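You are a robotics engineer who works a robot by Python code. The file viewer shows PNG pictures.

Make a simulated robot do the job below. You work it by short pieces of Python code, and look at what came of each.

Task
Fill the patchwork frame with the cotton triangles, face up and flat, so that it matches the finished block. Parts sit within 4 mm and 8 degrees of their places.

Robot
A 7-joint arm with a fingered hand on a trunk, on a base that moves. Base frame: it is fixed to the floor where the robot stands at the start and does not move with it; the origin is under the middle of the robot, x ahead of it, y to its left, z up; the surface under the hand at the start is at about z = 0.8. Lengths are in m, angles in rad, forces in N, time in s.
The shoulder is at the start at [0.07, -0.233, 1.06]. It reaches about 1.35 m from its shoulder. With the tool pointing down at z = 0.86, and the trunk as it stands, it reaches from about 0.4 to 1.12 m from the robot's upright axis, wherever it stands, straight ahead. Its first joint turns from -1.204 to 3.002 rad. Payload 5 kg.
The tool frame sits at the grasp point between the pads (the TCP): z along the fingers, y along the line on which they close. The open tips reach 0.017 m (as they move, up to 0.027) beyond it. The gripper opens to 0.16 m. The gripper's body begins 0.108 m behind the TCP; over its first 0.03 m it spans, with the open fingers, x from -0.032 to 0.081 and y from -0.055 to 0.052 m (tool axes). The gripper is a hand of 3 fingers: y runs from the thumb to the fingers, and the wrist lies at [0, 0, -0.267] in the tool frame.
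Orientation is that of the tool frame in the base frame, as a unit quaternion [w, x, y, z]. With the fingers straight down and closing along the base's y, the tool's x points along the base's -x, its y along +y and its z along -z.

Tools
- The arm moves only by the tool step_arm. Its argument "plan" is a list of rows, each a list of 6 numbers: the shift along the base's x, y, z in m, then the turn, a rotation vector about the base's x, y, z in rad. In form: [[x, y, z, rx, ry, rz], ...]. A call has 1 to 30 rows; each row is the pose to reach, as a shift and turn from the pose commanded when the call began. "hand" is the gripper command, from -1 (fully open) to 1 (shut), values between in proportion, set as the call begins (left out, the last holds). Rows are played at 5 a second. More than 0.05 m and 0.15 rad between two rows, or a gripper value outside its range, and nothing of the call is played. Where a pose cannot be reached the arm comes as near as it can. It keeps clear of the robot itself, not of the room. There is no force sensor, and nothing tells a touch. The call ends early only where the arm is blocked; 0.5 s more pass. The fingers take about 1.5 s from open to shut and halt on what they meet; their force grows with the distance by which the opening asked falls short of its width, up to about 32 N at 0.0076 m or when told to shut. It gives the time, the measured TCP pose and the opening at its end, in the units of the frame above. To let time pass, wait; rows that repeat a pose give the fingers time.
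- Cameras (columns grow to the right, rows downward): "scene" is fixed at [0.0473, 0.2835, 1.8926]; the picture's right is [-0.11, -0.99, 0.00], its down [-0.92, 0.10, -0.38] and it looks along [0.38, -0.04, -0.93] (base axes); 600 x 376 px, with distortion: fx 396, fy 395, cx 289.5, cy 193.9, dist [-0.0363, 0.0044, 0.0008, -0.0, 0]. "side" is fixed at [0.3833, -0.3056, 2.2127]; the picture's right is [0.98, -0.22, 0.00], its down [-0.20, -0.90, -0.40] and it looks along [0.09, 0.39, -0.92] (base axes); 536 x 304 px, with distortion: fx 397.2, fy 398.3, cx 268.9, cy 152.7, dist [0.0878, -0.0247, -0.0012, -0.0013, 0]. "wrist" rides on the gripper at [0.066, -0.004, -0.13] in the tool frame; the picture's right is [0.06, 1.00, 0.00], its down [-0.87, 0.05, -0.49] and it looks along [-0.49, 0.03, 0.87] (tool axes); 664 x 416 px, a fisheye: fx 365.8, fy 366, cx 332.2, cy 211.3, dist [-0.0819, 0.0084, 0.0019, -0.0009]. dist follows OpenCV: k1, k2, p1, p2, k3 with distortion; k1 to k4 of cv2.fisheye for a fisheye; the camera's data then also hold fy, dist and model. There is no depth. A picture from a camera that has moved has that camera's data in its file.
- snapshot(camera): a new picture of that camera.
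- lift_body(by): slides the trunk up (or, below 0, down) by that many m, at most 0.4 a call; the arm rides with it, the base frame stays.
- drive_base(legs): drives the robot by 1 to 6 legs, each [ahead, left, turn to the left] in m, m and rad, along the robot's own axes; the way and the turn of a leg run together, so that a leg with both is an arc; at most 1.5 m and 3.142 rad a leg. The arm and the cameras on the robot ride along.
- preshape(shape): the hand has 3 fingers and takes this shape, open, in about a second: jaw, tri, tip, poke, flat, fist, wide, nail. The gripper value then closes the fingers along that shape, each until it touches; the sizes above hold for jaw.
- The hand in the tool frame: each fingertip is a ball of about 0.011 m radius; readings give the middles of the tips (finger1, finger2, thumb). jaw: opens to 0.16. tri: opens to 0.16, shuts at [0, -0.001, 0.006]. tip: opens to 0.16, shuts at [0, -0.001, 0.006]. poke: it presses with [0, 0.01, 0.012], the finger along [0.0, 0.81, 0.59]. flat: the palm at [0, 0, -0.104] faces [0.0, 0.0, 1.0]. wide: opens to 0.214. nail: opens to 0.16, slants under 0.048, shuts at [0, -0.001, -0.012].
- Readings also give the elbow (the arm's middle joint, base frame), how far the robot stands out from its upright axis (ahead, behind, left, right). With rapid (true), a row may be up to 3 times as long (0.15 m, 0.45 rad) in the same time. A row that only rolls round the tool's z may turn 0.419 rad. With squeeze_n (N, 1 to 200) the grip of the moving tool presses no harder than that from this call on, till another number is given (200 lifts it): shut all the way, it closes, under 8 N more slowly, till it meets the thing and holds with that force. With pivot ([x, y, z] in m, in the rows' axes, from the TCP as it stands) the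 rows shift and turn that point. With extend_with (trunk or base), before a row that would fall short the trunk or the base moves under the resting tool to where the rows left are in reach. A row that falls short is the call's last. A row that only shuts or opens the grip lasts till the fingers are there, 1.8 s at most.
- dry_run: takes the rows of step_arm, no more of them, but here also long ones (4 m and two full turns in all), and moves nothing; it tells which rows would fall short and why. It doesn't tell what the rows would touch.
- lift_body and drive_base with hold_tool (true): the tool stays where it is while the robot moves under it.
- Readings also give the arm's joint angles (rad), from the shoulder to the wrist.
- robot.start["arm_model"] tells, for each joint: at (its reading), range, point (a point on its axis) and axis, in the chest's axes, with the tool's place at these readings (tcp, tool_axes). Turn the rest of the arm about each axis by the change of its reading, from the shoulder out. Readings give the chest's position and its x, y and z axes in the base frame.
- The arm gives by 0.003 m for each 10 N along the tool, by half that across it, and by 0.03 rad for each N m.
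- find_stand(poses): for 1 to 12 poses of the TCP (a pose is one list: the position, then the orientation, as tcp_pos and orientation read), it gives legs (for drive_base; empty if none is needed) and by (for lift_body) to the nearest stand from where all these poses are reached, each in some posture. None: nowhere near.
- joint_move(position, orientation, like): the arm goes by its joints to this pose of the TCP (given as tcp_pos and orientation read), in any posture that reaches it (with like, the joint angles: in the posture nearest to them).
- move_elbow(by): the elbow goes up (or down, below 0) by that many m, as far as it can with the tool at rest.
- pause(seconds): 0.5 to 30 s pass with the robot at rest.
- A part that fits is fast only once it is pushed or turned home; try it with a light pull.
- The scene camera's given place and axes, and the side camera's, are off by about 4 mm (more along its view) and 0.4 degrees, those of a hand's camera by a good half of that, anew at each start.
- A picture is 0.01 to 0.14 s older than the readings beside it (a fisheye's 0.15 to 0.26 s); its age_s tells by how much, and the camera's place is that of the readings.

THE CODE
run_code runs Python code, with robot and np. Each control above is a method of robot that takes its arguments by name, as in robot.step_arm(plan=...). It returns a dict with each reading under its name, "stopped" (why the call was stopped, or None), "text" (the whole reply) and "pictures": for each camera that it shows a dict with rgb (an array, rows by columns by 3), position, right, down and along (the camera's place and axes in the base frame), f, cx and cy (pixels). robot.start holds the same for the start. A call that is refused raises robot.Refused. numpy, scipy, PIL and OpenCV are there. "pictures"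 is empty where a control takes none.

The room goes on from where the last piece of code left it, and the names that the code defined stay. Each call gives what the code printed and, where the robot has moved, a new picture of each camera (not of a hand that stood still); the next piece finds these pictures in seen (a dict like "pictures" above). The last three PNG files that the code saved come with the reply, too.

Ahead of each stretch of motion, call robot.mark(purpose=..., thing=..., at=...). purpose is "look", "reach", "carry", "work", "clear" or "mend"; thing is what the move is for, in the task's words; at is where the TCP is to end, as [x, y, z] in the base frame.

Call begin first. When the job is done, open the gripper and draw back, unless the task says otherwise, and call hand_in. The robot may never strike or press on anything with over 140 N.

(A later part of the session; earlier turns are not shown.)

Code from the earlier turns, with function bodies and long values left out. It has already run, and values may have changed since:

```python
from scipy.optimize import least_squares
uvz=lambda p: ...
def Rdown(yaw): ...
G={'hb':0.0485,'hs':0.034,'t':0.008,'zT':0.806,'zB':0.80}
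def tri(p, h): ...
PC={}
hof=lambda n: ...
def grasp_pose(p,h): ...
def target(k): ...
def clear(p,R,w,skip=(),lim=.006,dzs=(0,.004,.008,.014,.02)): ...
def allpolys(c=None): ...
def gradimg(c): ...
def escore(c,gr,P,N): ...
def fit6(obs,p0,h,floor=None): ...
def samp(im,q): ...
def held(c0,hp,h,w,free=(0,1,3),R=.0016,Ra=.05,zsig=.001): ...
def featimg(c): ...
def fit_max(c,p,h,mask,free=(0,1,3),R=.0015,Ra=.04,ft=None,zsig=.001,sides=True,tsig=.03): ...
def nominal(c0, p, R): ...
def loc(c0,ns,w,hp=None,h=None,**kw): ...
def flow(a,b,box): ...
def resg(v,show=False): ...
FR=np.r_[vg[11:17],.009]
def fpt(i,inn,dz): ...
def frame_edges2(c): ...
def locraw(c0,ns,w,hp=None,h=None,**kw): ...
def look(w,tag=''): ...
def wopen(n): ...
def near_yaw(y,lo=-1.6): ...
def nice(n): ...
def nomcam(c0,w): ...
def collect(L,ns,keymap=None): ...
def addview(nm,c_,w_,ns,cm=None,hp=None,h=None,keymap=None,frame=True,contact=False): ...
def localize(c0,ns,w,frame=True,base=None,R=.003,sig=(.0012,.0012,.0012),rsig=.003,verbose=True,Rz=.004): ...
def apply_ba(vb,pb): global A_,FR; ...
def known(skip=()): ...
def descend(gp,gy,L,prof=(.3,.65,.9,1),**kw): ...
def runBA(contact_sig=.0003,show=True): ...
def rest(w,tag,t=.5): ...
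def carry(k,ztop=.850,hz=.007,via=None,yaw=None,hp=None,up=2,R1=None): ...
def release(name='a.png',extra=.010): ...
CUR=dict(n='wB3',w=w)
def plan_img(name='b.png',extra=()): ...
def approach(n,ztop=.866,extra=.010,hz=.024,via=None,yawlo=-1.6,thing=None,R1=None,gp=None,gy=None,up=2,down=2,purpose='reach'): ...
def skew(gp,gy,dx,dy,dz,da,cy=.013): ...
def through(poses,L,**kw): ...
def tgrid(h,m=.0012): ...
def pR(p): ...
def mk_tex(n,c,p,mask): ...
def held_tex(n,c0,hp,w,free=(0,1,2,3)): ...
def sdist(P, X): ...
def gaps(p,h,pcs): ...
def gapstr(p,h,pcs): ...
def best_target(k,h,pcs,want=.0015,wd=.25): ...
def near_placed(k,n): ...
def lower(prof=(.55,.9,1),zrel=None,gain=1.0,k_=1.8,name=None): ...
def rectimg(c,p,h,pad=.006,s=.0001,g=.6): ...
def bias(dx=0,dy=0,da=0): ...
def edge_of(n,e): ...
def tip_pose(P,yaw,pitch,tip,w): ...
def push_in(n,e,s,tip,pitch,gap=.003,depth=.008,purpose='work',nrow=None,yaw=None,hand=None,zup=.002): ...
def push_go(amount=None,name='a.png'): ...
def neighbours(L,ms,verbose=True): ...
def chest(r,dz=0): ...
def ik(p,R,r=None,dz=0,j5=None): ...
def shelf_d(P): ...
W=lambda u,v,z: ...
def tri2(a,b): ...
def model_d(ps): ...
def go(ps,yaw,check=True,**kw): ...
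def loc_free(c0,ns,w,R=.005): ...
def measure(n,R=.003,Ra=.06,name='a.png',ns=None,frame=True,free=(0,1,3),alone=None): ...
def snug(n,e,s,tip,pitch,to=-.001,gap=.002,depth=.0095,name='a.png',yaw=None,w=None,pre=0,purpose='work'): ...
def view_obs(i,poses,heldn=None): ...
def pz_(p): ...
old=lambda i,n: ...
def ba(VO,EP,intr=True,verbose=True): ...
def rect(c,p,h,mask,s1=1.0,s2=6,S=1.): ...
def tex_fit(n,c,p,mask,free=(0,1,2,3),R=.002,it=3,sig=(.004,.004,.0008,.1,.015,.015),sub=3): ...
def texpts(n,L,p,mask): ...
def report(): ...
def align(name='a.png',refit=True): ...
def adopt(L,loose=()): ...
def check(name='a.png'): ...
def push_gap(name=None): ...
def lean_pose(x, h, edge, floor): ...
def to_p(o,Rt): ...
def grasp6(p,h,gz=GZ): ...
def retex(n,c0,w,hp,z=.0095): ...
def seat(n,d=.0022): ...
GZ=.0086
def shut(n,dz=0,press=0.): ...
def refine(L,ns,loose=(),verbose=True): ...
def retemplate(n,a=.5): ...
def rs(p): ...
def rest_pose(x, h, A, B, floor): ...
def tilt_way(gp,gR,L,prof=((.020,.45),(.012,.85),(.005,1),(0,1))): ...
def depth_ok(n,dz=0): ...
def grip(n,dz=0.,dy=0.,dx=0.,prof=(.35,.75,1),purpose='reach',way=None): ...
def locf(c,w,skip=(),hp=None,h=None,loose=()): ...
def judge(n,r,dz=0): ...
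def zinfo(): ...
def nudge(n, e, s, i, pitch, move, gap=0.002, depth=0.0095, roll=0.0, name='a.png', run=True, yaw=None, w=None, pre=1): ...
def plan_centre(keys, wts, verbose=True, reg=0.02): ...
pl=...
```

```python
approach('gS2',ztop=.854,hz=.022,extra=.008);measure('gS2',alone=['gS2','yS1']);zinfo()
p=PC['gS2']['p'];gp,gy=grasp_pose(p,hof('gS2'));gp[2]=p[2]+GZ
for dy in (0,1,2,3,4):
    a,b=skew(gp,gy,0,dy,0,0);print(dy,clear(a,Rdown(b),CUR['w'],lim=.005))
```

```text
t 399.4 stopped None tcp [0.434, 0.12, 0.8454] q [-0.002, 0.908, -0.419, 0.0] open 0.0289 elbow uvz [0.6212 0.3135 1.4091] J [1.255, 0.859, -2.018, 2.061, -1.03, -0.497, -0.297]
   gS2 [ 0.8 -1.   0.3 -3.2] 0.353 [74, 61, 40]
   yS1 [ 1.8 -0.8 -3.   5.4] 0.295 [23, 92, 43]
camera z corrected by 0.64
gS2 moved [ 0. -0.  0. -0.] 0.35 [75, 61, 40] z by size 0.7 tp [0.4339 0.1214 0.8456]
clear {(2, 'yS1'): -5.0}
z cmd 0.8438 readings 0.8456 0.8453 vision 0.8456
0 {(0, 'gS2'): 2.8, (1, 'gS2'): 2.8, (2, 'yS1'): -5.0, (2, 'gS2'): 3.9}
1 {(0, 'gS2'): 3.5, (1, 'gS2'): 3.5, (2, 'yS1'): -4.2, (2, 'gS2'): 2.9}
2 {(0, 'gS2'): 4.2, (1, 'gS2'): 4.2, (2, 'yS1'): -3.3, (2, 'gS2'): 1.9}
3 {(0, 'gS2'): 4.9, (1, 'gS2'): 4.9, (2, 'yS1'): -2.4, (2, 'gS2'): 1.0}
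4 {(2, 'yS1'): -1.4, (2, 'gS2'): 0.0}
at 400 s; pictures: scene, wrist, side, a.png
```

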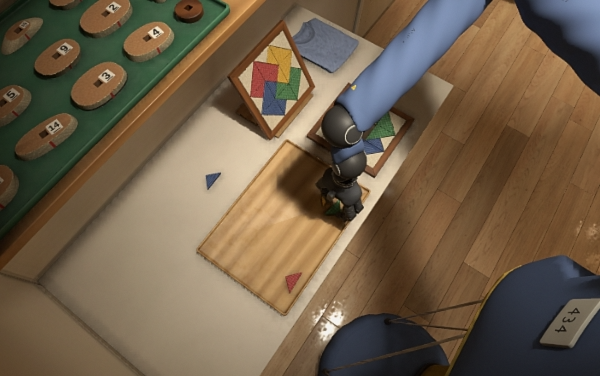

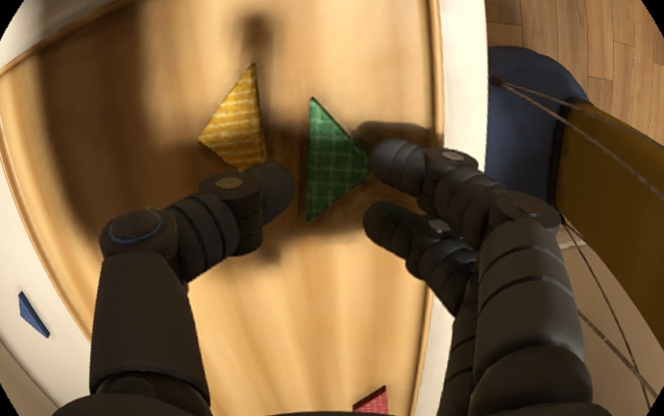

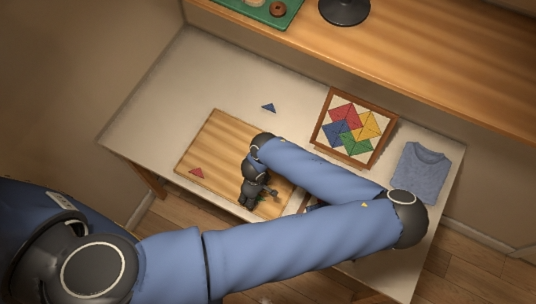

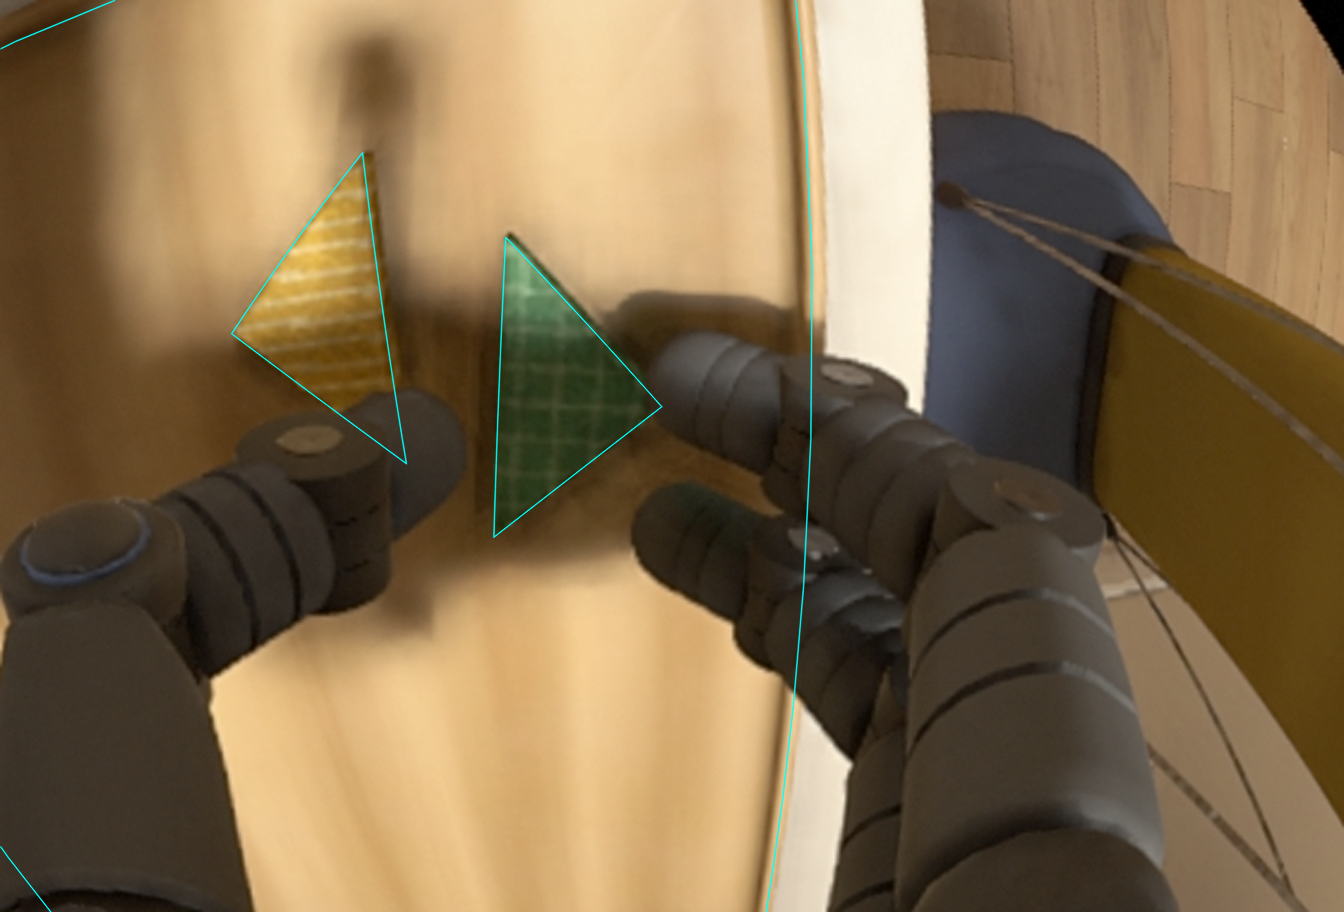

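```python
way=[(3,4.4,12,0),(3,4.4,5,0),(3,4.4,2,0),(3,8.5,2,0),(1,7,0.5,0),(0.3,6.5,-.4,0)]
for a in way:
    x_,y_=skew(gp,gy,*a);print(a,clear(x_,Rdown(y_),CUR['w'],lim=.004,dzs=(0,)))
robot.mark(purpose='reach',thing=nice('gS2'),at=skew(gp,gy,*way[-1])[0].tolist())
through([skew(gp,gy,*a) for a in way],CUR['L']);CUR['dy']=.003;o=depth_ok('gS2');zinfo()
```

```text
(3, 4.4, 12, 0) {}
(3, 4.4, 5, 0) {(2, 'yS1'): 1.8, (2, 'gS2'): 2.0}
(3, 4.4, 2, 0) {(2, 'yS1'): 0.1, (2, 'gS2'): 0.4}
(3, 8.5, 2, 0) {(2, 'yS1'): 3.8, (2, 'gS2'): -3.1}
(1, 7, 0.5, 0) {(2, 'yS1'): 1.7, (2, 'gS2'): -2.6}
(0.3, 6.5, -0.4, 0) {(2, 'yS1'): 0.9, (2, 'gS2'): -2.5}
t 401.4 stopped None tcp [0.429, 0.1154, 0.8235] q [0.001, 0.907, -0.422, -0.001] open 0.029 elbow uvz [0.6176 0.3135 1.3986] J [1.225, 0.848, -2.033, 2.03, -0.99, -0.513, -0.319]
before closing [ -1.6 -15.5  10.   -7.9] (0.92, 7426)
z cmd 0.8208 readings 0.8235 0.8229 vision 0.8456
at 402 s; pictures: scene, wrist, side
```

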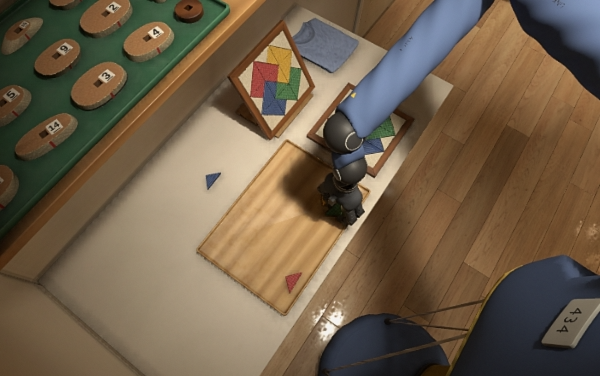

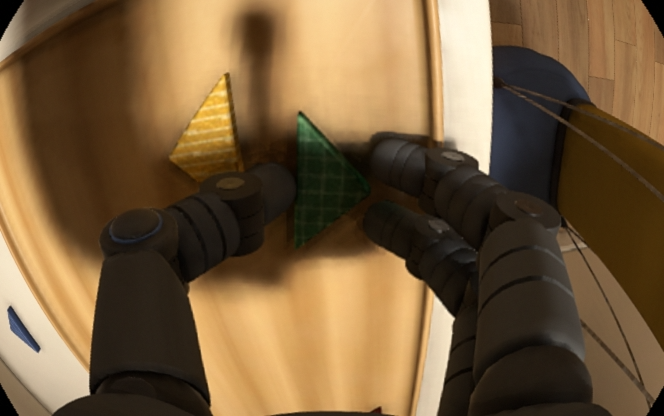

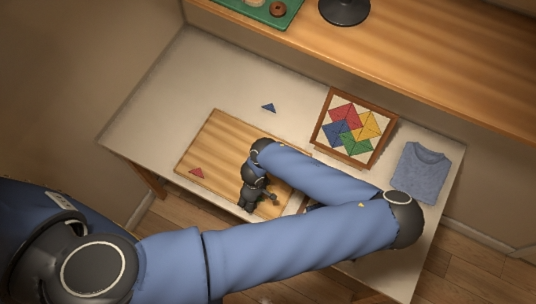

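```python
r=shut('gS2')
def centre_aim(k,order,wts):
    q=plan_centre(order,wts,reg=.1)[k];CUR['aim']=q
_bt=best_target
def best_target(k,h,pcs,want=.0015,wd=.25):
    return CUR['aim'].copy() if CUR.get('aim') is not None else _bt(k,h,pcs,want,wd)
centre_aim('gSc',['gSc','ySc','rSc','bSc'],(1.1,1.1,1.2,1.9))
if CUR['ok']: carry('gSc',ztop=.851,yaw=np.radians(-41),hz=.008)
```

```text
t 402.8 stopped None tcp [0.4284, 0.1161, 0.8245] q [0.0, 0.907, -0.422, -0.001] open 0.0166 elbow uvz [0.6176 0.3135 1.3986] J [1.225, 0.848, -2.033, 2.032, -0.988, -0.515, -0.321]
[[0.0148, 0.0172, 0.0068], [-0.0152, 0.0196, 0.0069], [0.0005, -0.0231, 0.0061]]
opening 0.0176 in hand [ -0.9 -12.7  10.4 -24.7   0.7 -10.5] (0.89, 6655)
grip ok True
gSc [0.2 0.3] 0.5 gaps [1.  1.1 1.2 1.5 1.5 1.7 2.2 2.2]
ySc [ 0.  -0.1] 0.3 gaps [1.  1.  1.1 1.1 1.1 1.1 1.2 1.5]
rSc [0.9 0.4] 0.6 gaps [1.1 1.1 1.3 1.3 1.3 1.3 1.5 1.5]
bSc [0.  0.7] 0.5 gaps [1.8 1.8 1.8 1.9 1.9 1.9 1.9 1.9]
t 409.3 stopped None tcp [0.6849, -0.016, 0.8433] q [0.0, 0.335, 0.942, -0.002] open 0.0187 elbow uvz [0.7352 0.1482 1.4436] J [1.124, 1.225, -1.772, 1.782, -0.988, -0.272, 2.044]
held tex [ -1.2 -12.9  10.3 -19.4  -3.9  -4. ] 0.89 6833 edges [ -0.9 -13.   10.  -25.5] 0.32 open 0.0187
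refined [-0.1  0.5 -0.1 -2.1  1.7  0.5] rBb:[0.1 0.1],1 yBb:[-0.1 -0.2],-7 gBb:[-0.3 -0.1],-12 bBa:[0.1 0. ],1 rSo:[ 0.1 -0.1],0 wN:[ 0.1 -0.1],-3 bSo:[0.1 0. ],0 gSo:[-0.1 -0. ],0 wNR:[-0.1 -0. ],2 wF:[0.1 0. ],1 wR:[-0.1 -0. ],1 gBa:[-0. -0.],-1 bBb:[ 0.1 -0.1],2 rBa:[0.1 0. ],0
aim off nominal uv [0.2 0.3] 8 {'yBb': [2.2, 2.2], 'gBb': [1.0, 1.1], 'bBa': [3.5, 3.5], 'bSo': [1.4, 1.4], 'gSo': [2.9, 2.9], 'gBa': [4.0, 4.0], 'bBb': [2.8, 2.8]}
err xy [ 0.16 -1.36] yaw -1.2 tp [ 0.6851 -0.0167  0.8416] gaps now {'yBb': [2.0, 2.1], 'gBb': [0.0, 0.2], 'bBa': [4.4, 4.4], 'bSo': [1.5, 2.0], 'gSo': [2.0, 2.0], 'gBa': [2.7, 2.7], 'bBb': [4.0, 4.0]}
at 410 s; pictures: scene, wrist, side, a.png
```

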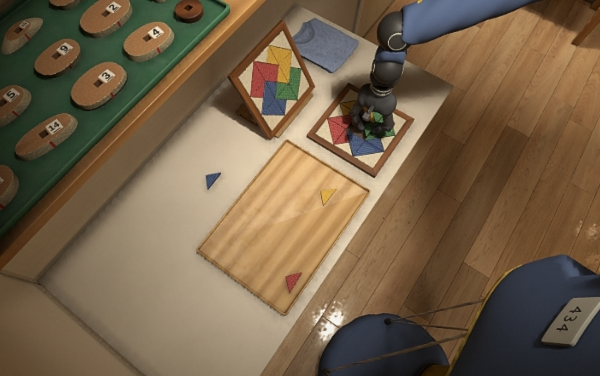

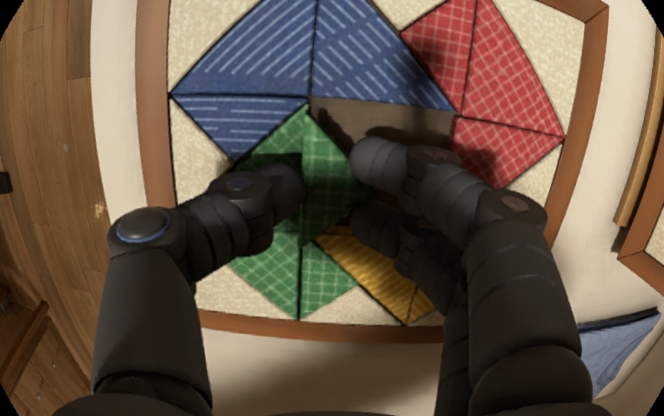

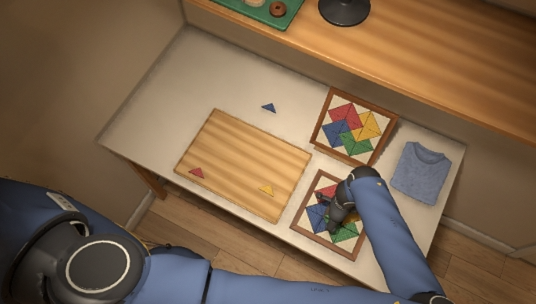

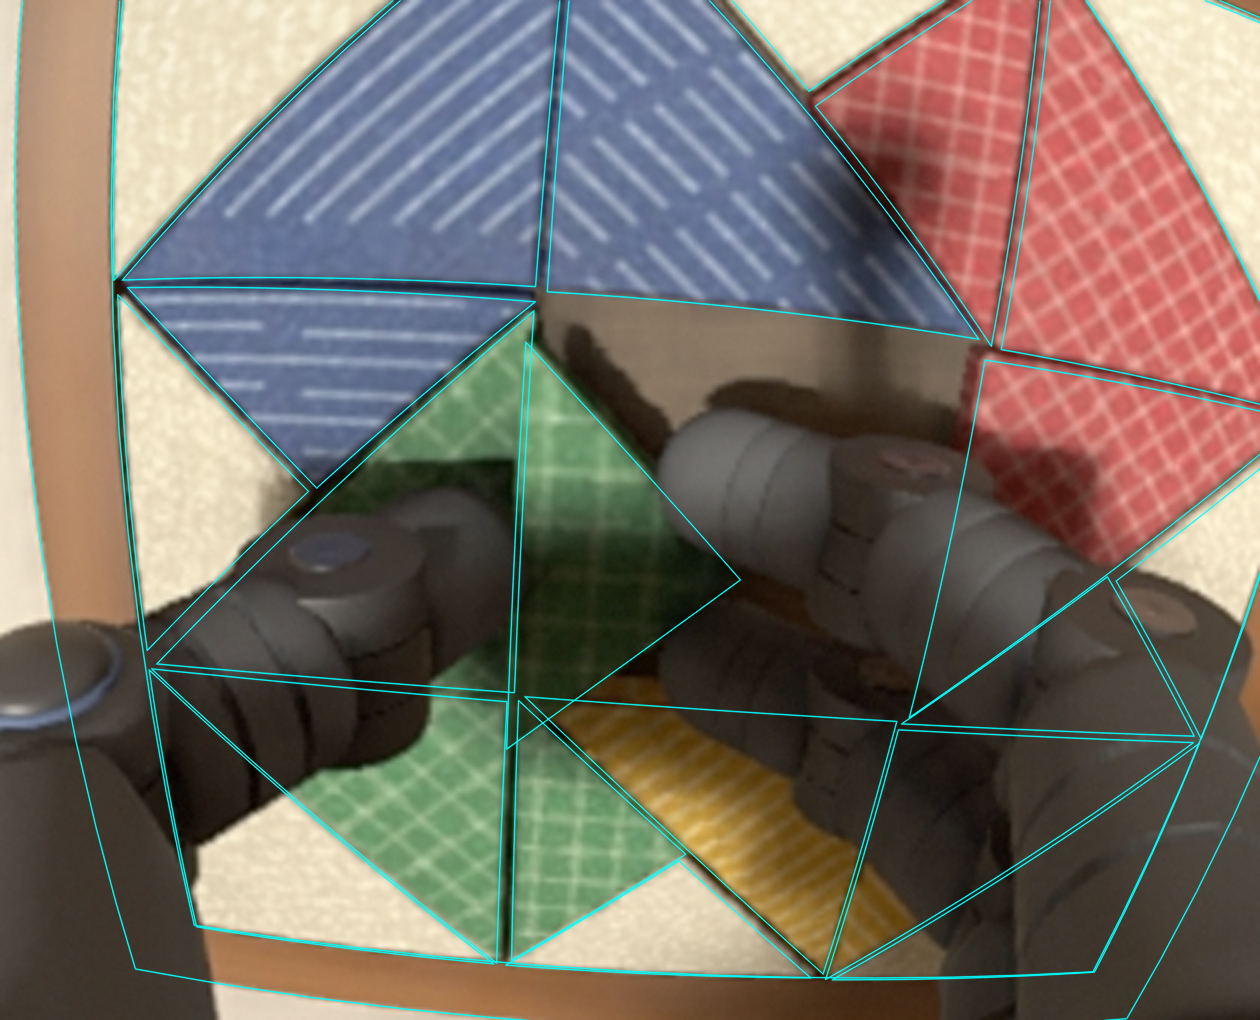

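```python
bias(0,.3);lower(gain=.9,zrel=.8335)
if CUR['mingap']>.0007 and CUR['worst']<.0015: release(extra=.008)
```

```text
t 410.6 stopped None tcp [0.6853, -0.0144, 0.8355] q [0.0, 0.335, 0.942, -0.002] open 0.0187 elbow uvz [0.7357 0.1504 1.4379] J [1.115, 1.216, -1.772, 1.77, -0.977, -0.272, 2.039]
held tex [ -1.  -12.9   9.9 -19.1   3.1   1.6] 0.89 6828 edges [ -0.8 -13.   10.  -20. ] 0.345 open 0.0187
refined [-0.2  0.7  0.  -3.3  1.7 -0.3] rBb:[0.1 0. ],-1 yBb:[-0.1 -0.2],-5 bBa:[0.1 0. ],1 rSo:[ 0.1 -0.1],-3 wN:[ 0.1 -0.1],-1 bSo:[ 0.1 -0. ],-1 gSo:[-0.1 -0. ],-1 wNR:[-0.1 -0. ],4 wF:[0.1 0. ],4 wR:[-0.1 -0.1],2 gBa:[-0. -0.],0 bBb:[ 0.1 -0.1],2 rBa:[ 0.1 -0. ],0
aim off nominal uv [0.2 0.3] 8 {'yBb': [2.2, 2.2], 'gBb': [1.0, 1.1], 'bBa': [3.5, 3.5], 'bSo': [1.3, 1.3], 'gSo': [2.9, 2.9], 'gBa': [4.0, 4.0], 'bBb': [2.7, 2.7]}
err xy [0.02 0.12] yaw -0.7 tp [ 0.6853 -0.0151  0.8344] gaps now {'yBb': [2.1, 2.1], 'gBb': [1.4, 1.5], 'bBa': [3.6, 3.6], 'bSo': [1.6, 1.6], 'gSo': [3.0, 3.0], 'gBa': [4.3, 4.3], 'bBb': [2.6, 2.6]}
worst corner mm 0.15 min gap 1.4
t 412.1 stopped None tcp [0.6852, -0.0144, 0.8357] q [0.0, 0.335, 0.942, -0.002] open 0.0262 elbow uvz [0.7357 0.1504 1.4379] J [1.115, 1.216, -1.772, 1.77, -0.977, -0.274, 2.039]
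refined [-0.1  0.6  0.1 -3.2  2.1 -0.6] rBb:[0.1 0.1],-1 yBb:[-0.1 -0.1],-2 gBb:[ 0. -0.],-1 bBa:[0.1 0. ],1 rSo:[ 0.1 -0.1],-2 wN:[ 0.1 -0.1],-1 bSo:[0.2 0. ],0 gSo:[-0.1 -0. ],-1 wNR:[-0.1 -0. ],4 wF:[ 0. -0.],0 wR:[-0.1 -0.1],1 gBa:[-0. -0.],0 bBb:[ 0.1 -0.1],2 rBa:[0.1 0. ],0
tex 0.9 edges-tex [ 0.   0.2 -3.4] 0.37 corner heights [0.1 0.3 0. ] 0.9 FLAT
placed gSc err uv [-0.7  0.8] 19.7 slide in tool axes [0.61 0.08] 12.4 gaps {'yBb': [2.7, 2.7], 'gBb': [1.2, 1.6], 'bBa': [3.0, 3.0], 'bSo': [1.1, 1.1], 'gSo': [3.7, 3.7], 'bBb': [2.2, 2.2]}
at 412 s; pictures: scene, wrist, side, a.png
```

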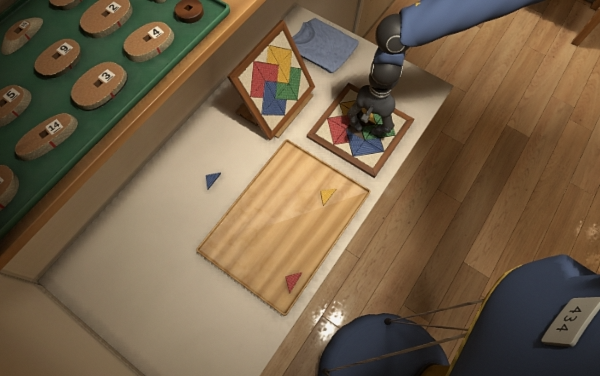

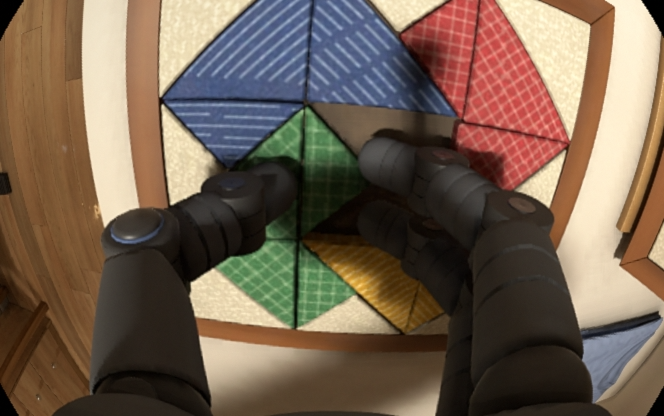

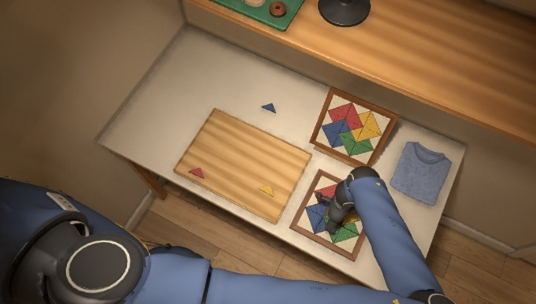

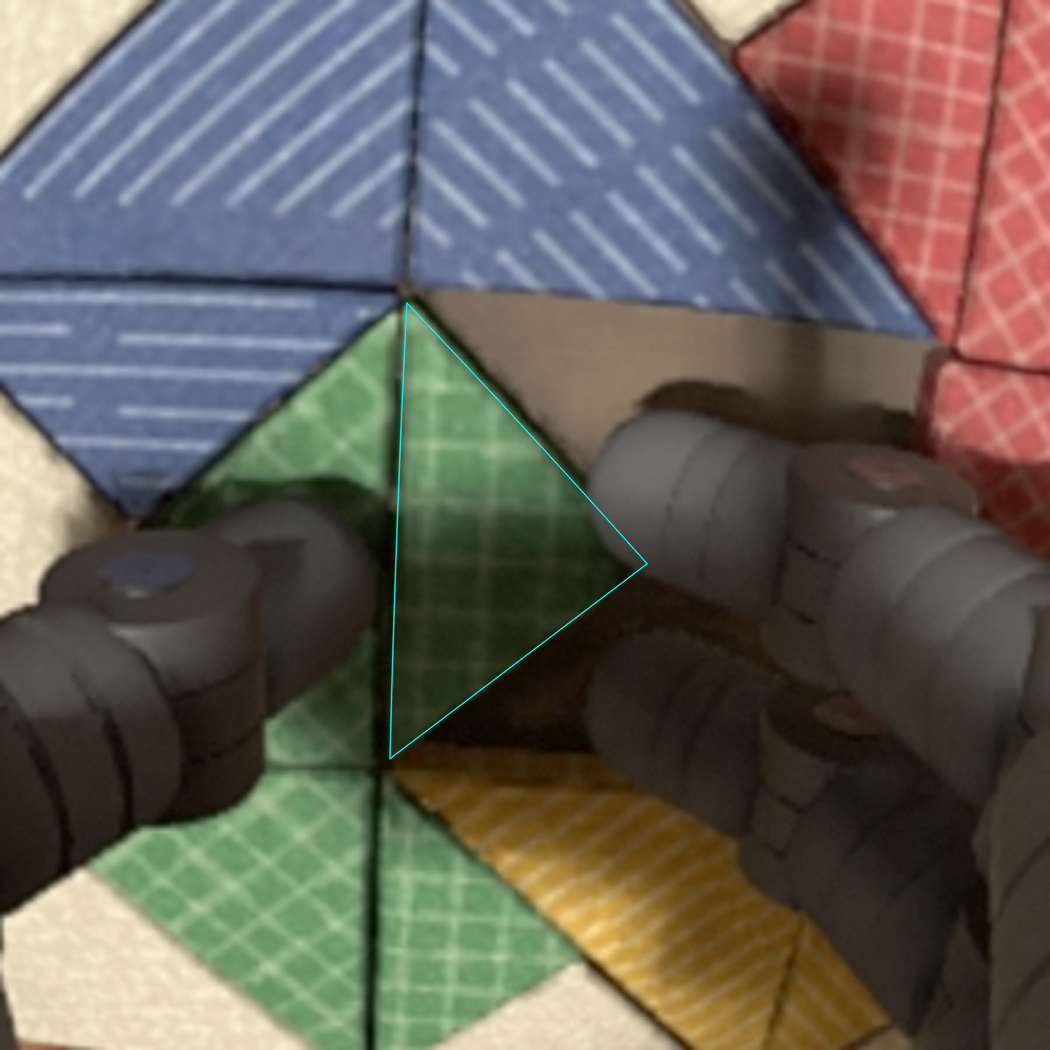

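```python
CUR['aim']=None
for wts in((1.1,1.2,1.9),(.9,1.1,1.7)):
    plan_centre(['ySc','rSc','bSc'],wts,reg=.1);print()
for wts in((1.1,1.2,1.9),):
    plan_centre(['ySc','bSc','rSc'],wts,reg=.1);print()
```

```text
ySc [ 0.  -0.1] 0.4 gaps [0.9 0.9 1.  1.1 1.5 1.5 1.5 1.7]
rSc [1.2 0.6] 0.7 gaps [1.  1.1 1.1 1.2 1.2 1.3 1.3 1.3]
bSc [-0.1  1.4] 0.7 gaps [1.4 1.6 1.7 1.8 1.8 1.8 1.8 1.8]

ySc [ 0.2 -0.2] 0.3 gaps [0.9 0.9 0.9 1.  1.4 1.4 1.6 1.6]
rSc [1.2 0.5] 0.7 gaps [1.1 1.1 1.1 1.1 1.2 1.4 1.4 1.4]
bSc [-0.2  1.6] 0.6 gaps [1.5 1.6 1.6 1.7 1.7 1.7 1.7 1.7]

ySc [ 0.1 -0.5] 0.6 gaps [0.8 0.8 1.1 1.1 1.1 1.2 1.2 1.7]
bSc [-0.7  0.2] 0.7 gaps [1.  1.  1.  1.1 1.2 1.2 1.4 1.4]
rSc [ 0.  -0.1] 0.9 gaps [1.7 1.7 1.7 1.8 1.8 1.8 1.9 1.9]
at 412 s; pictures: none, as the robot has not moved
```

```python
approach('yS1',ztop=.852,hz=.022,extra=.008);measure('yS1',alone=['yS1']);zinfo()
```

```text
t 414.9 stopped None tcp [0.4802, 0.1398, 0.847] q [0.001, 0.36, 0.933, 0.0] open 0.0281 elbow uvz [0.6399 0.2806 1.3792] J [1.115, 0.908, -1.772, 1.97, -1.141, -0.476, 2.59]
   yS1 [-2.3  0.5 -0.  -5.5] 0.335 [78, 61, 40]
camera z corrected by 0.0
yS1 moved [-0. -0.  0. -0.] 0.335 [78, 61, 40] z by size 0.0 tp [0.48  0.139 0.845]
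clear {}
z cmd 0.8438 readings 0.847 0.8444 vision 0.845
at 415 s; pictures: scene, wrist, side, a.png
```

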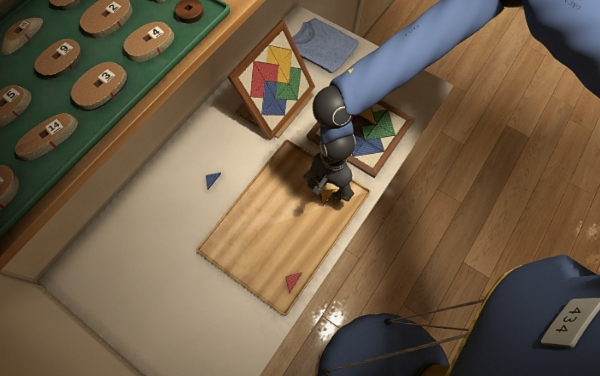

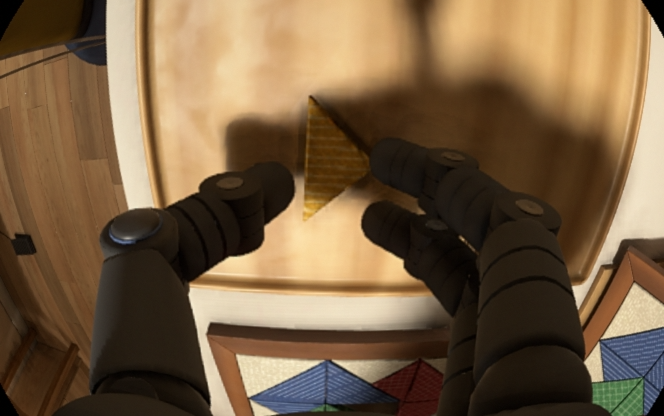

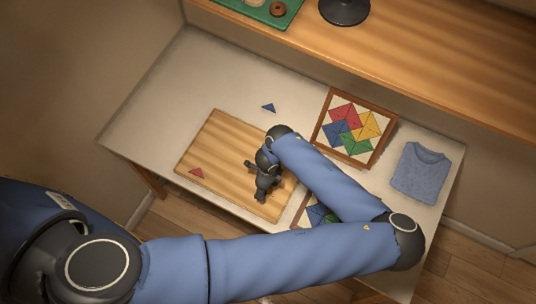

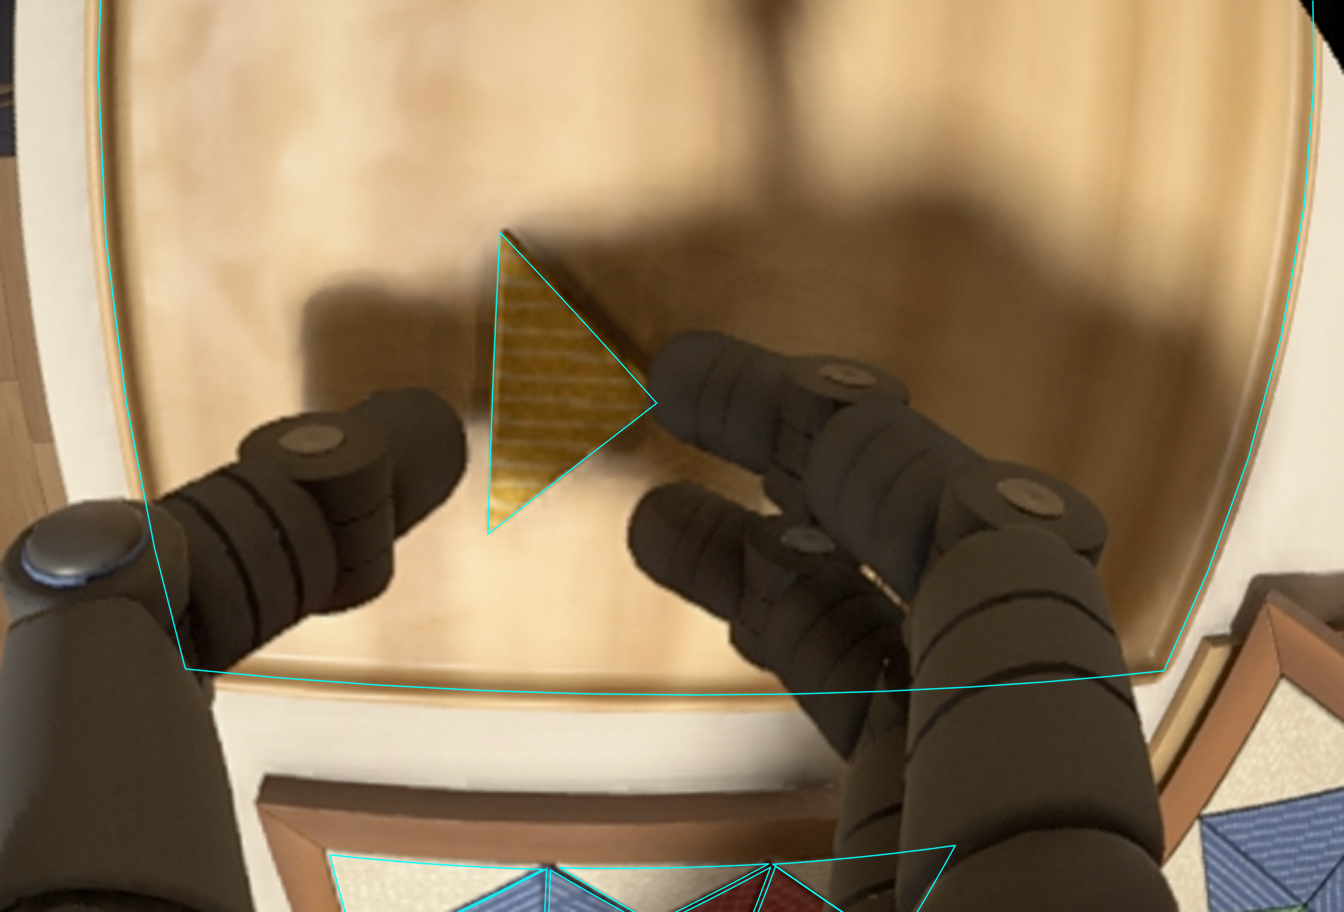

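```python
grip('yS1',dz=-.0006)
centre_aim('ySc',['ySc','rSc','bSc'],(1.1,1.2,1.8))
if CUR['ok']: carry('ySc',ztop=.851,yaw=np.radians(49),hz=.008)
```

```text
t 416.5 stopped None tcp [0.4779, 0.1385, 0.824] q [0.0, 0.363, 0.932, -0.001] open 0.0282 elbow uvz [0.6323 0.2805 1.3638] J [1.082, 0.894, -1.773, 1.936, -1.11, -0.489, 2.569]
before closing [ -0.6 -10.7   8.8   3.9] (0.92, 7498)
t 417.9 stopped None tcp [0.4782, 0.1385, 0.8243] q [0.0, 0.363, 0.932, -0.001] open 0.0158 elbow uvz [0.6343 0.2767 1.3632] J [1.084, 0.894, -1.773, 1.936, -1.11, -0.489, 2.569]
[[0.0153, 0.0187, 0.0069], [-0.0149, 0.0211, 0.0071], [-0.0007, -0.0214, 0.0051]]
opening 0.0172 in hand [  0.5 -12.1   9.5  -8.1 -10.   -3.9] (0.87, 6563)
grip ok True
ySc [ 0. -0.] 0.4 gaps [0.9 1.  1.  1.1 1.5 1.5 1.6 1.6]
rSc [1.1 0.6] 0.8 gaps [1.  1.1 1.2 1.2 1.2 1.3 1.3 1.3]
bSc [-0.1  1.5] 0.7 gaps [1.5 1.6 1.7 1.7 1.7 1.8 1.8 1.8]
t 421.9 stopped None tcp [0.7171, -0.0144, 0.8428] q [-0.002, -0.421, 0.907, 0.002] open 0.0151 elbow uvz [0.7311 0.1633 1.4634] J [1.244, 1.204, -1.92, 1.714, -0.932, -0.206, 0.463]
held tex [  1.  -11.4   8.3 -13.7  -7.9  15. ] 0.89 6094 edges [  0.5 -11.3   9.4 -19.2] 0.371 open 0.0151
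refined [-0.3 -0.  -0.1 -0.2 -1.4  0.4] rBb:[0.1 0.1],-2 yBa:[0.1 0.1],1 yBb:[-0.2 -0.1],0 gBb:[-0.  0.],-1 bBa:[-0.1  0.1],1 wL:[0.  0.3],1 bSo:[-0.   0.1],-1 gSo:[0.  0.1],1 gSc:[-0.1  0. ],4 wNR:[0.1 0.1],2 ySo:[0.1 0. ],-3 wF:[ 0.1 -0. ],1 wR:[0. 0.],0 gBa:[0.  0.1],1 bBb:[-0.1 -0.1],0 wFR:[ 0.1 -0.1],-2
aim off nominal uv [0. 0.] 6 {'rBb': [3.3, 3.3], 'yBa': [3.5, 3.5], 'yBb': [1.0, 1.0], 'gBb': [1.5, 1.5], 'gSo': [2.0, 2.0], 'gSc': [0.9, 1.7], 'ySo': [2.8, 2.8], 'gBa': [3.5, 3.5]}
err xy [-0.29 -0.58] yaw -12.4 tp [ 0.7176 -0.015   0.8406] gaps now {'rBb': [4.0, 4.0], 'yBa': [3.5, 3.5], 'yBb': [0.5, 1.2], 'gBb': [0.9, 1.0], 'gSo': [2.1, 2.1], 'gSc': [0.3, 1.7], 'ySo': [3.1, 3.1], 'gBa': [3.3, 3.3]}
at 422 s; pictures: scene, wrist, side, a.png
```

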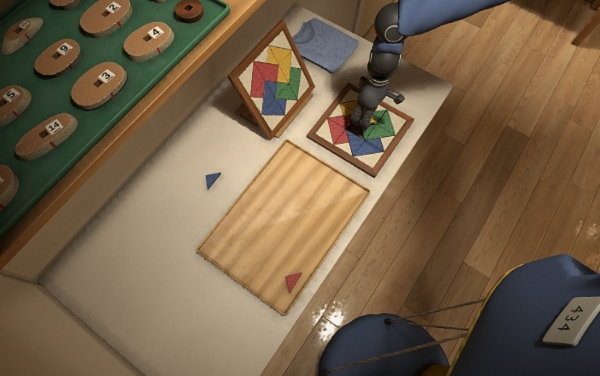

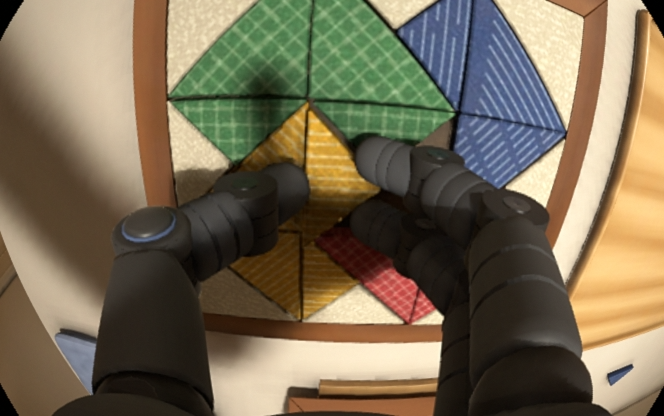

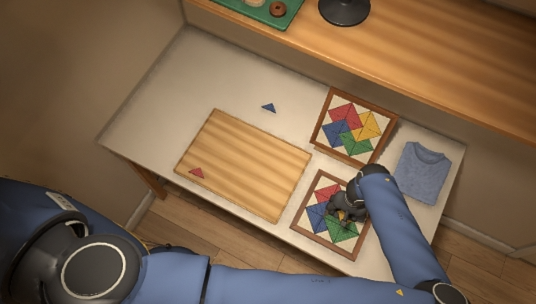

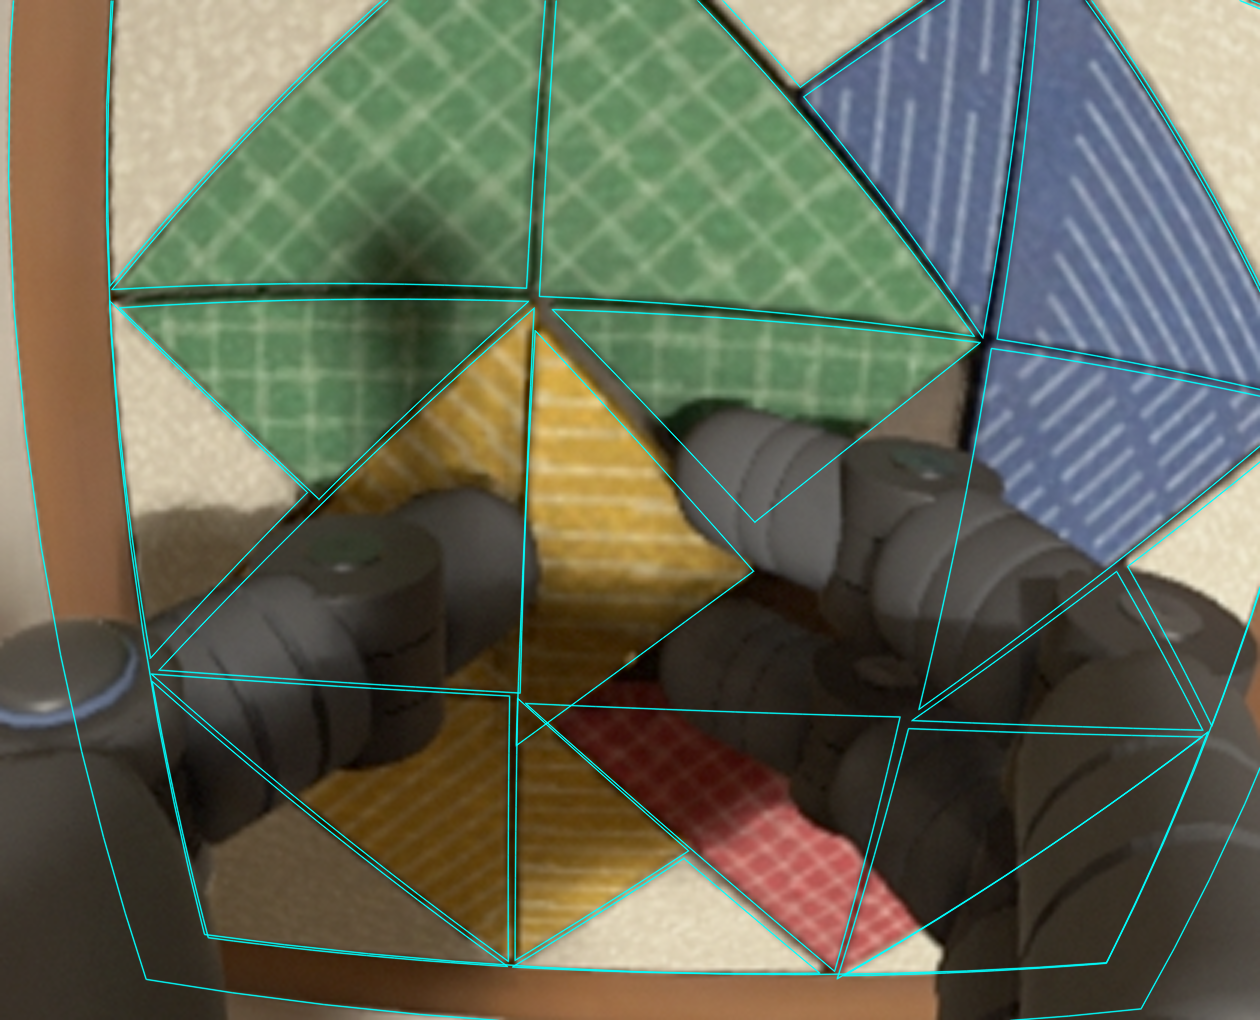

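```python
bias(0,.2);lower(gain=.95,zrel=.8335)
if CUR['mingap']>.0007 and CUR['worst']<.0012: release(extra=.009)
```

```text
t 423.3 stopped None tcp [0.7171, -0.0137, 0.8364] q [-0.001, -0.426, 0.905, 0.001] open 0.0151 elbow uvz [0.7302 0.169  1.4599] J [1.236, 1.197, -1.922, 1.703, -0.922, -0.204, 0.447]
held tex [  0.7 -11.4   9.  -11.5 -16.5   9.6] 0.89 6102 edges [  0.9 -11.2   9.4 -22. ] 0.404 open 0.0151
refined [-0.4 -0.2 -0.  -0.2 -1.5 -0.5] rBb:[0.2 0.1],-6 yBa:[0.1 0.1],0 yBb:[-0.1 -0.1],-6 gBb:[-0.   0.1],-2 bBa:[-0.1  0.1],1 wL:[0.  0.3],2 bSo:[-0.   0.1],-2 gSo:[0.  0.1],0 gSc:[-0.1  0. ],3 wNR:[0.1 0.1],2 ySo:[0.1 0. ],1 wF:[ 0.1 -0.1],3 wR:[0. 0.],-2 gBa:[0.  0.1],1 bBb:[-0.1 -0.1],-1 wFR:[ 0.1 -0.1],-1
aim off nominal uv [0. 0.] 6 {'rBb': [3.3, 3.3], 'yBa': [3.5, 3.5], 'yBb': [1.0, 1.0], 'gBb': [1.5, 1.5], 'gSo': [1.9, 1.9], 'gSc': [0.9, 1.7], 'ySo': [2.9, 2.9], 'gBa': [3.5, 3.5]}
err xy [-0.04  0.44] yaw 3.0 tp [ 0.7175 -0.0142  0.8341] gaps now {'rBb': [3.0, 3.1], 'yBa': [3.9, 3.9], 'yBb': [1.4, 1.4], 'gBb': [1.8, 1.9], 'gSo': [2.4, 2.4], 'gSc': [0.9, 1.4], 'ySo': [3.1, 3.1], 'gBa': [4.0, 4.0]}
worst corner mm 0.52 min gap 0.86
t 425.0 stopped None tcp [0.7171, -0.0137, 0.8364] q [-0.001, -0.426, 0.905, 0.001] open 0.0256 elbow uvz [0.7298 0.1698 1.4625] J [1.236, 1.197, -1.922, 1.703, -0.922, -0.204, 0.447]
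refined [-0.4 -0.1 -0.  -0.7 -1.5 -0.1] rBb:[0.1 0. ],-1 yBa:[0.1 0.1],0 yBb:[-0.1 -0. ],-4 gBb:[-0.   0.1],-2 bBa:[-0.1  0.1],0 wL:[-0.   0.3],2 bSo:[-0.   0.1],-2 gSo:[0.  0.1],1 gSc:[-0.1  0.1],3 wNR:[0.1 0.1],1 ySo:[0.1 0. ],0 wF:[ 0.1 -0.1],3 wR:[-0. -0.],0 gBa:[0.  0.1],1 bBb:[-0.1 -0.1],-2 wFR:[ 0.1 -0.1],-2
tex 0.89 edges-tex [-0.4  0.1 -8.8] 0.51 corner heights [-0.8 -2.4  0.2] 0.91 FLAT
placed ySc err uv [-0.4  0.2] 20.7 slide in tool axes [-0.12 -0.14] 11.5 gaps {'rBb': [2.9, 3.0], 'yBa': [4.1, 4.1], 'yBb': [0.9, 0.9], 'gBb': [2.0, 2.0], 'gSo': [2.1, 2.1], 'gSc': [1.3, 1.3], 'ySo': [3.1, 3.1], 'gBa': [3.9, 3.9]}
at 425 s; pictures: scene, wrist, side, a.png
```

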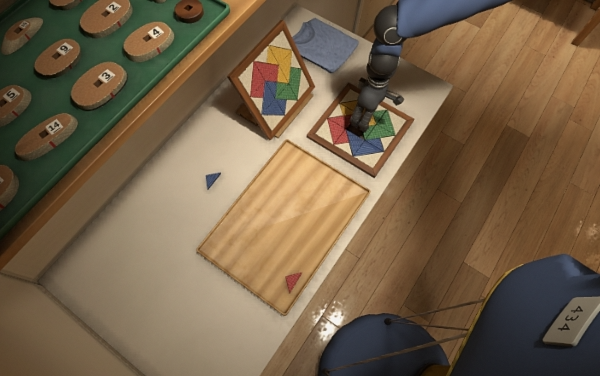

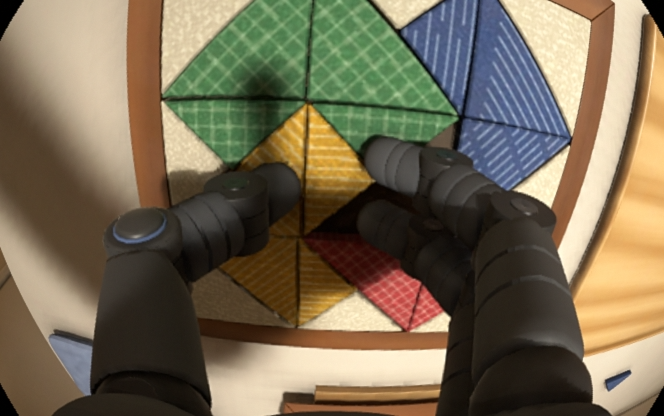

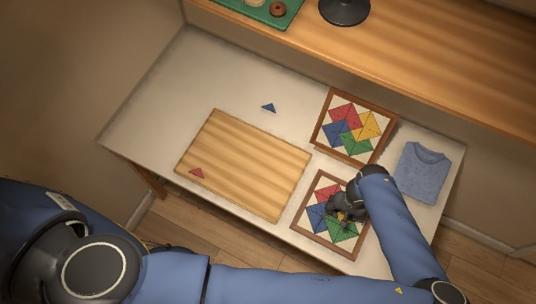

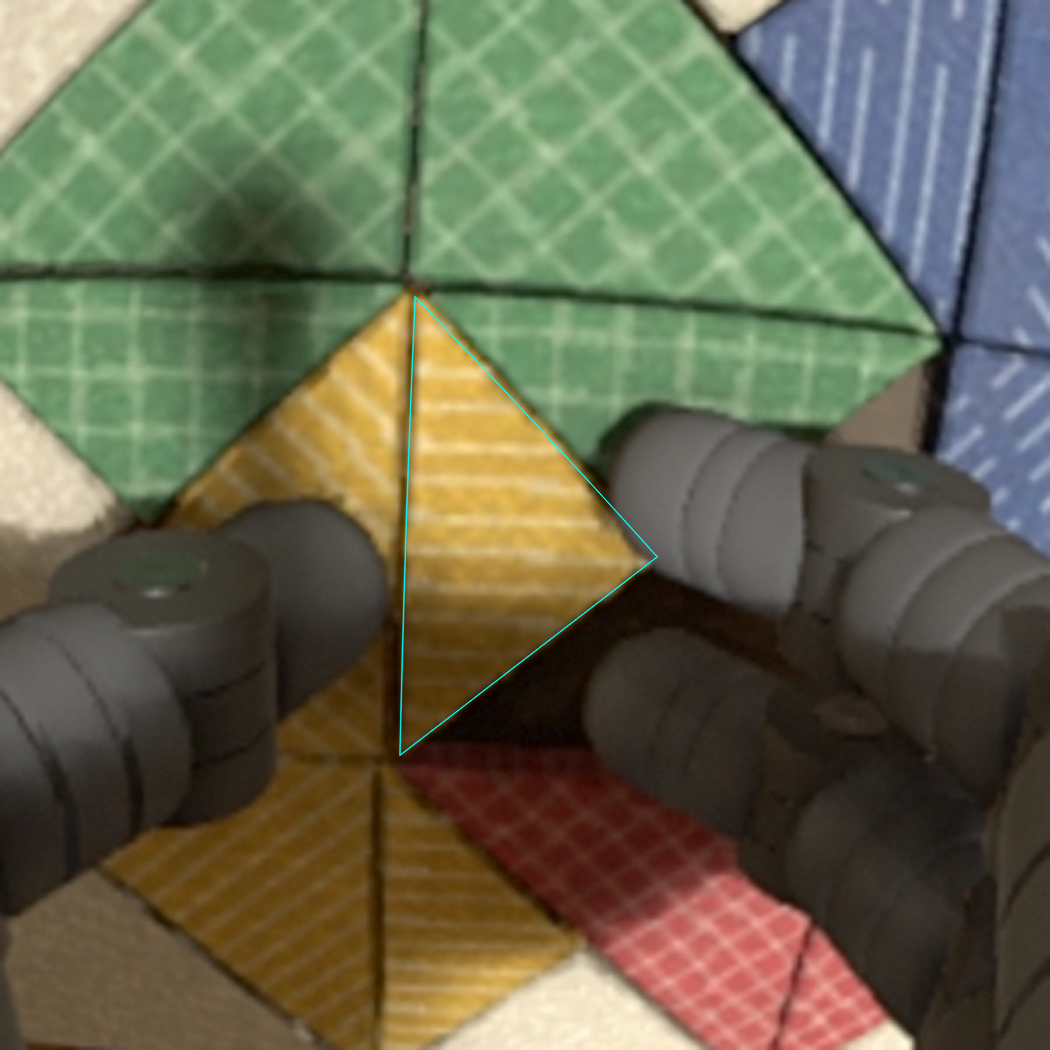

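```python
retemplate('yS1',.4);CUR['aim']=None
approach('rS2',ztop=.852,hz=.022,extra=.007);measure('rS2',alone=['rS2']);zinfo()
p=PC['rS2']['p'];gp,gy=grasp_pose(p,hof('rS2'));gp[2]=p[2]+GZ
for dy in (0,1,2,3,4):
    a,b=skew(gp,gy,0,dy,0,0);print(dy,clear(a,Rdown(b),CUR['w'],lim=.005))
```

```text
t 429.3 stopped None tcp [0.2381, 0.2663, 0.8457] q [0.0, 0.311, 0.95, 0.0] open 0.0293 elbow uvz [0.4175 0.4028 1.2908] J [1.075, 0.431, -1.778, 1.969, -1.36, -0.576, 3.023]
   rS2 [  1.   -1.3  -1.2 -14.4] 0.316 [73, 61, 41]
camera z corrected by 0.68
rS2 moved [ 0.  -0.   0.  -0.8] 0.316 [73, 61, 41] z by size -0.7 tp [0.237  0.2653 0.8457]
clear {(2, 'rim'): -2.2}
z cmd 0.8438 readings 0.8456 0.8452 vision 0.8457
0 {(0, 'rS2'): 2.4, (1, 'rS2'): 2.4, (2, 'rS2'): 3.4, (2, 'rim'): -2.2}
1 {(0, 'rS2'): 3.1, (1, 'rS2'): 3.1, (2, 'rS2'): 2.4, (2, 'rim'): -1.5}
2 {(0, 'rS2'): 3.8, (1, 'rS2'): 3.8, (2, 'rS2'): 1.4, (2, 'rim'): -0.7}
3 {(0, 'rS2'): 4.5, (1, 'rS2'): 4.5, (2, 'rS2'): 0.5, (2, 'rim'): 0.1}
4 {(2, 'rS2'): -0.5, (2, 'rim'): 0.9}
at 430 s; pictures: scene, wrist, side, a.png
```

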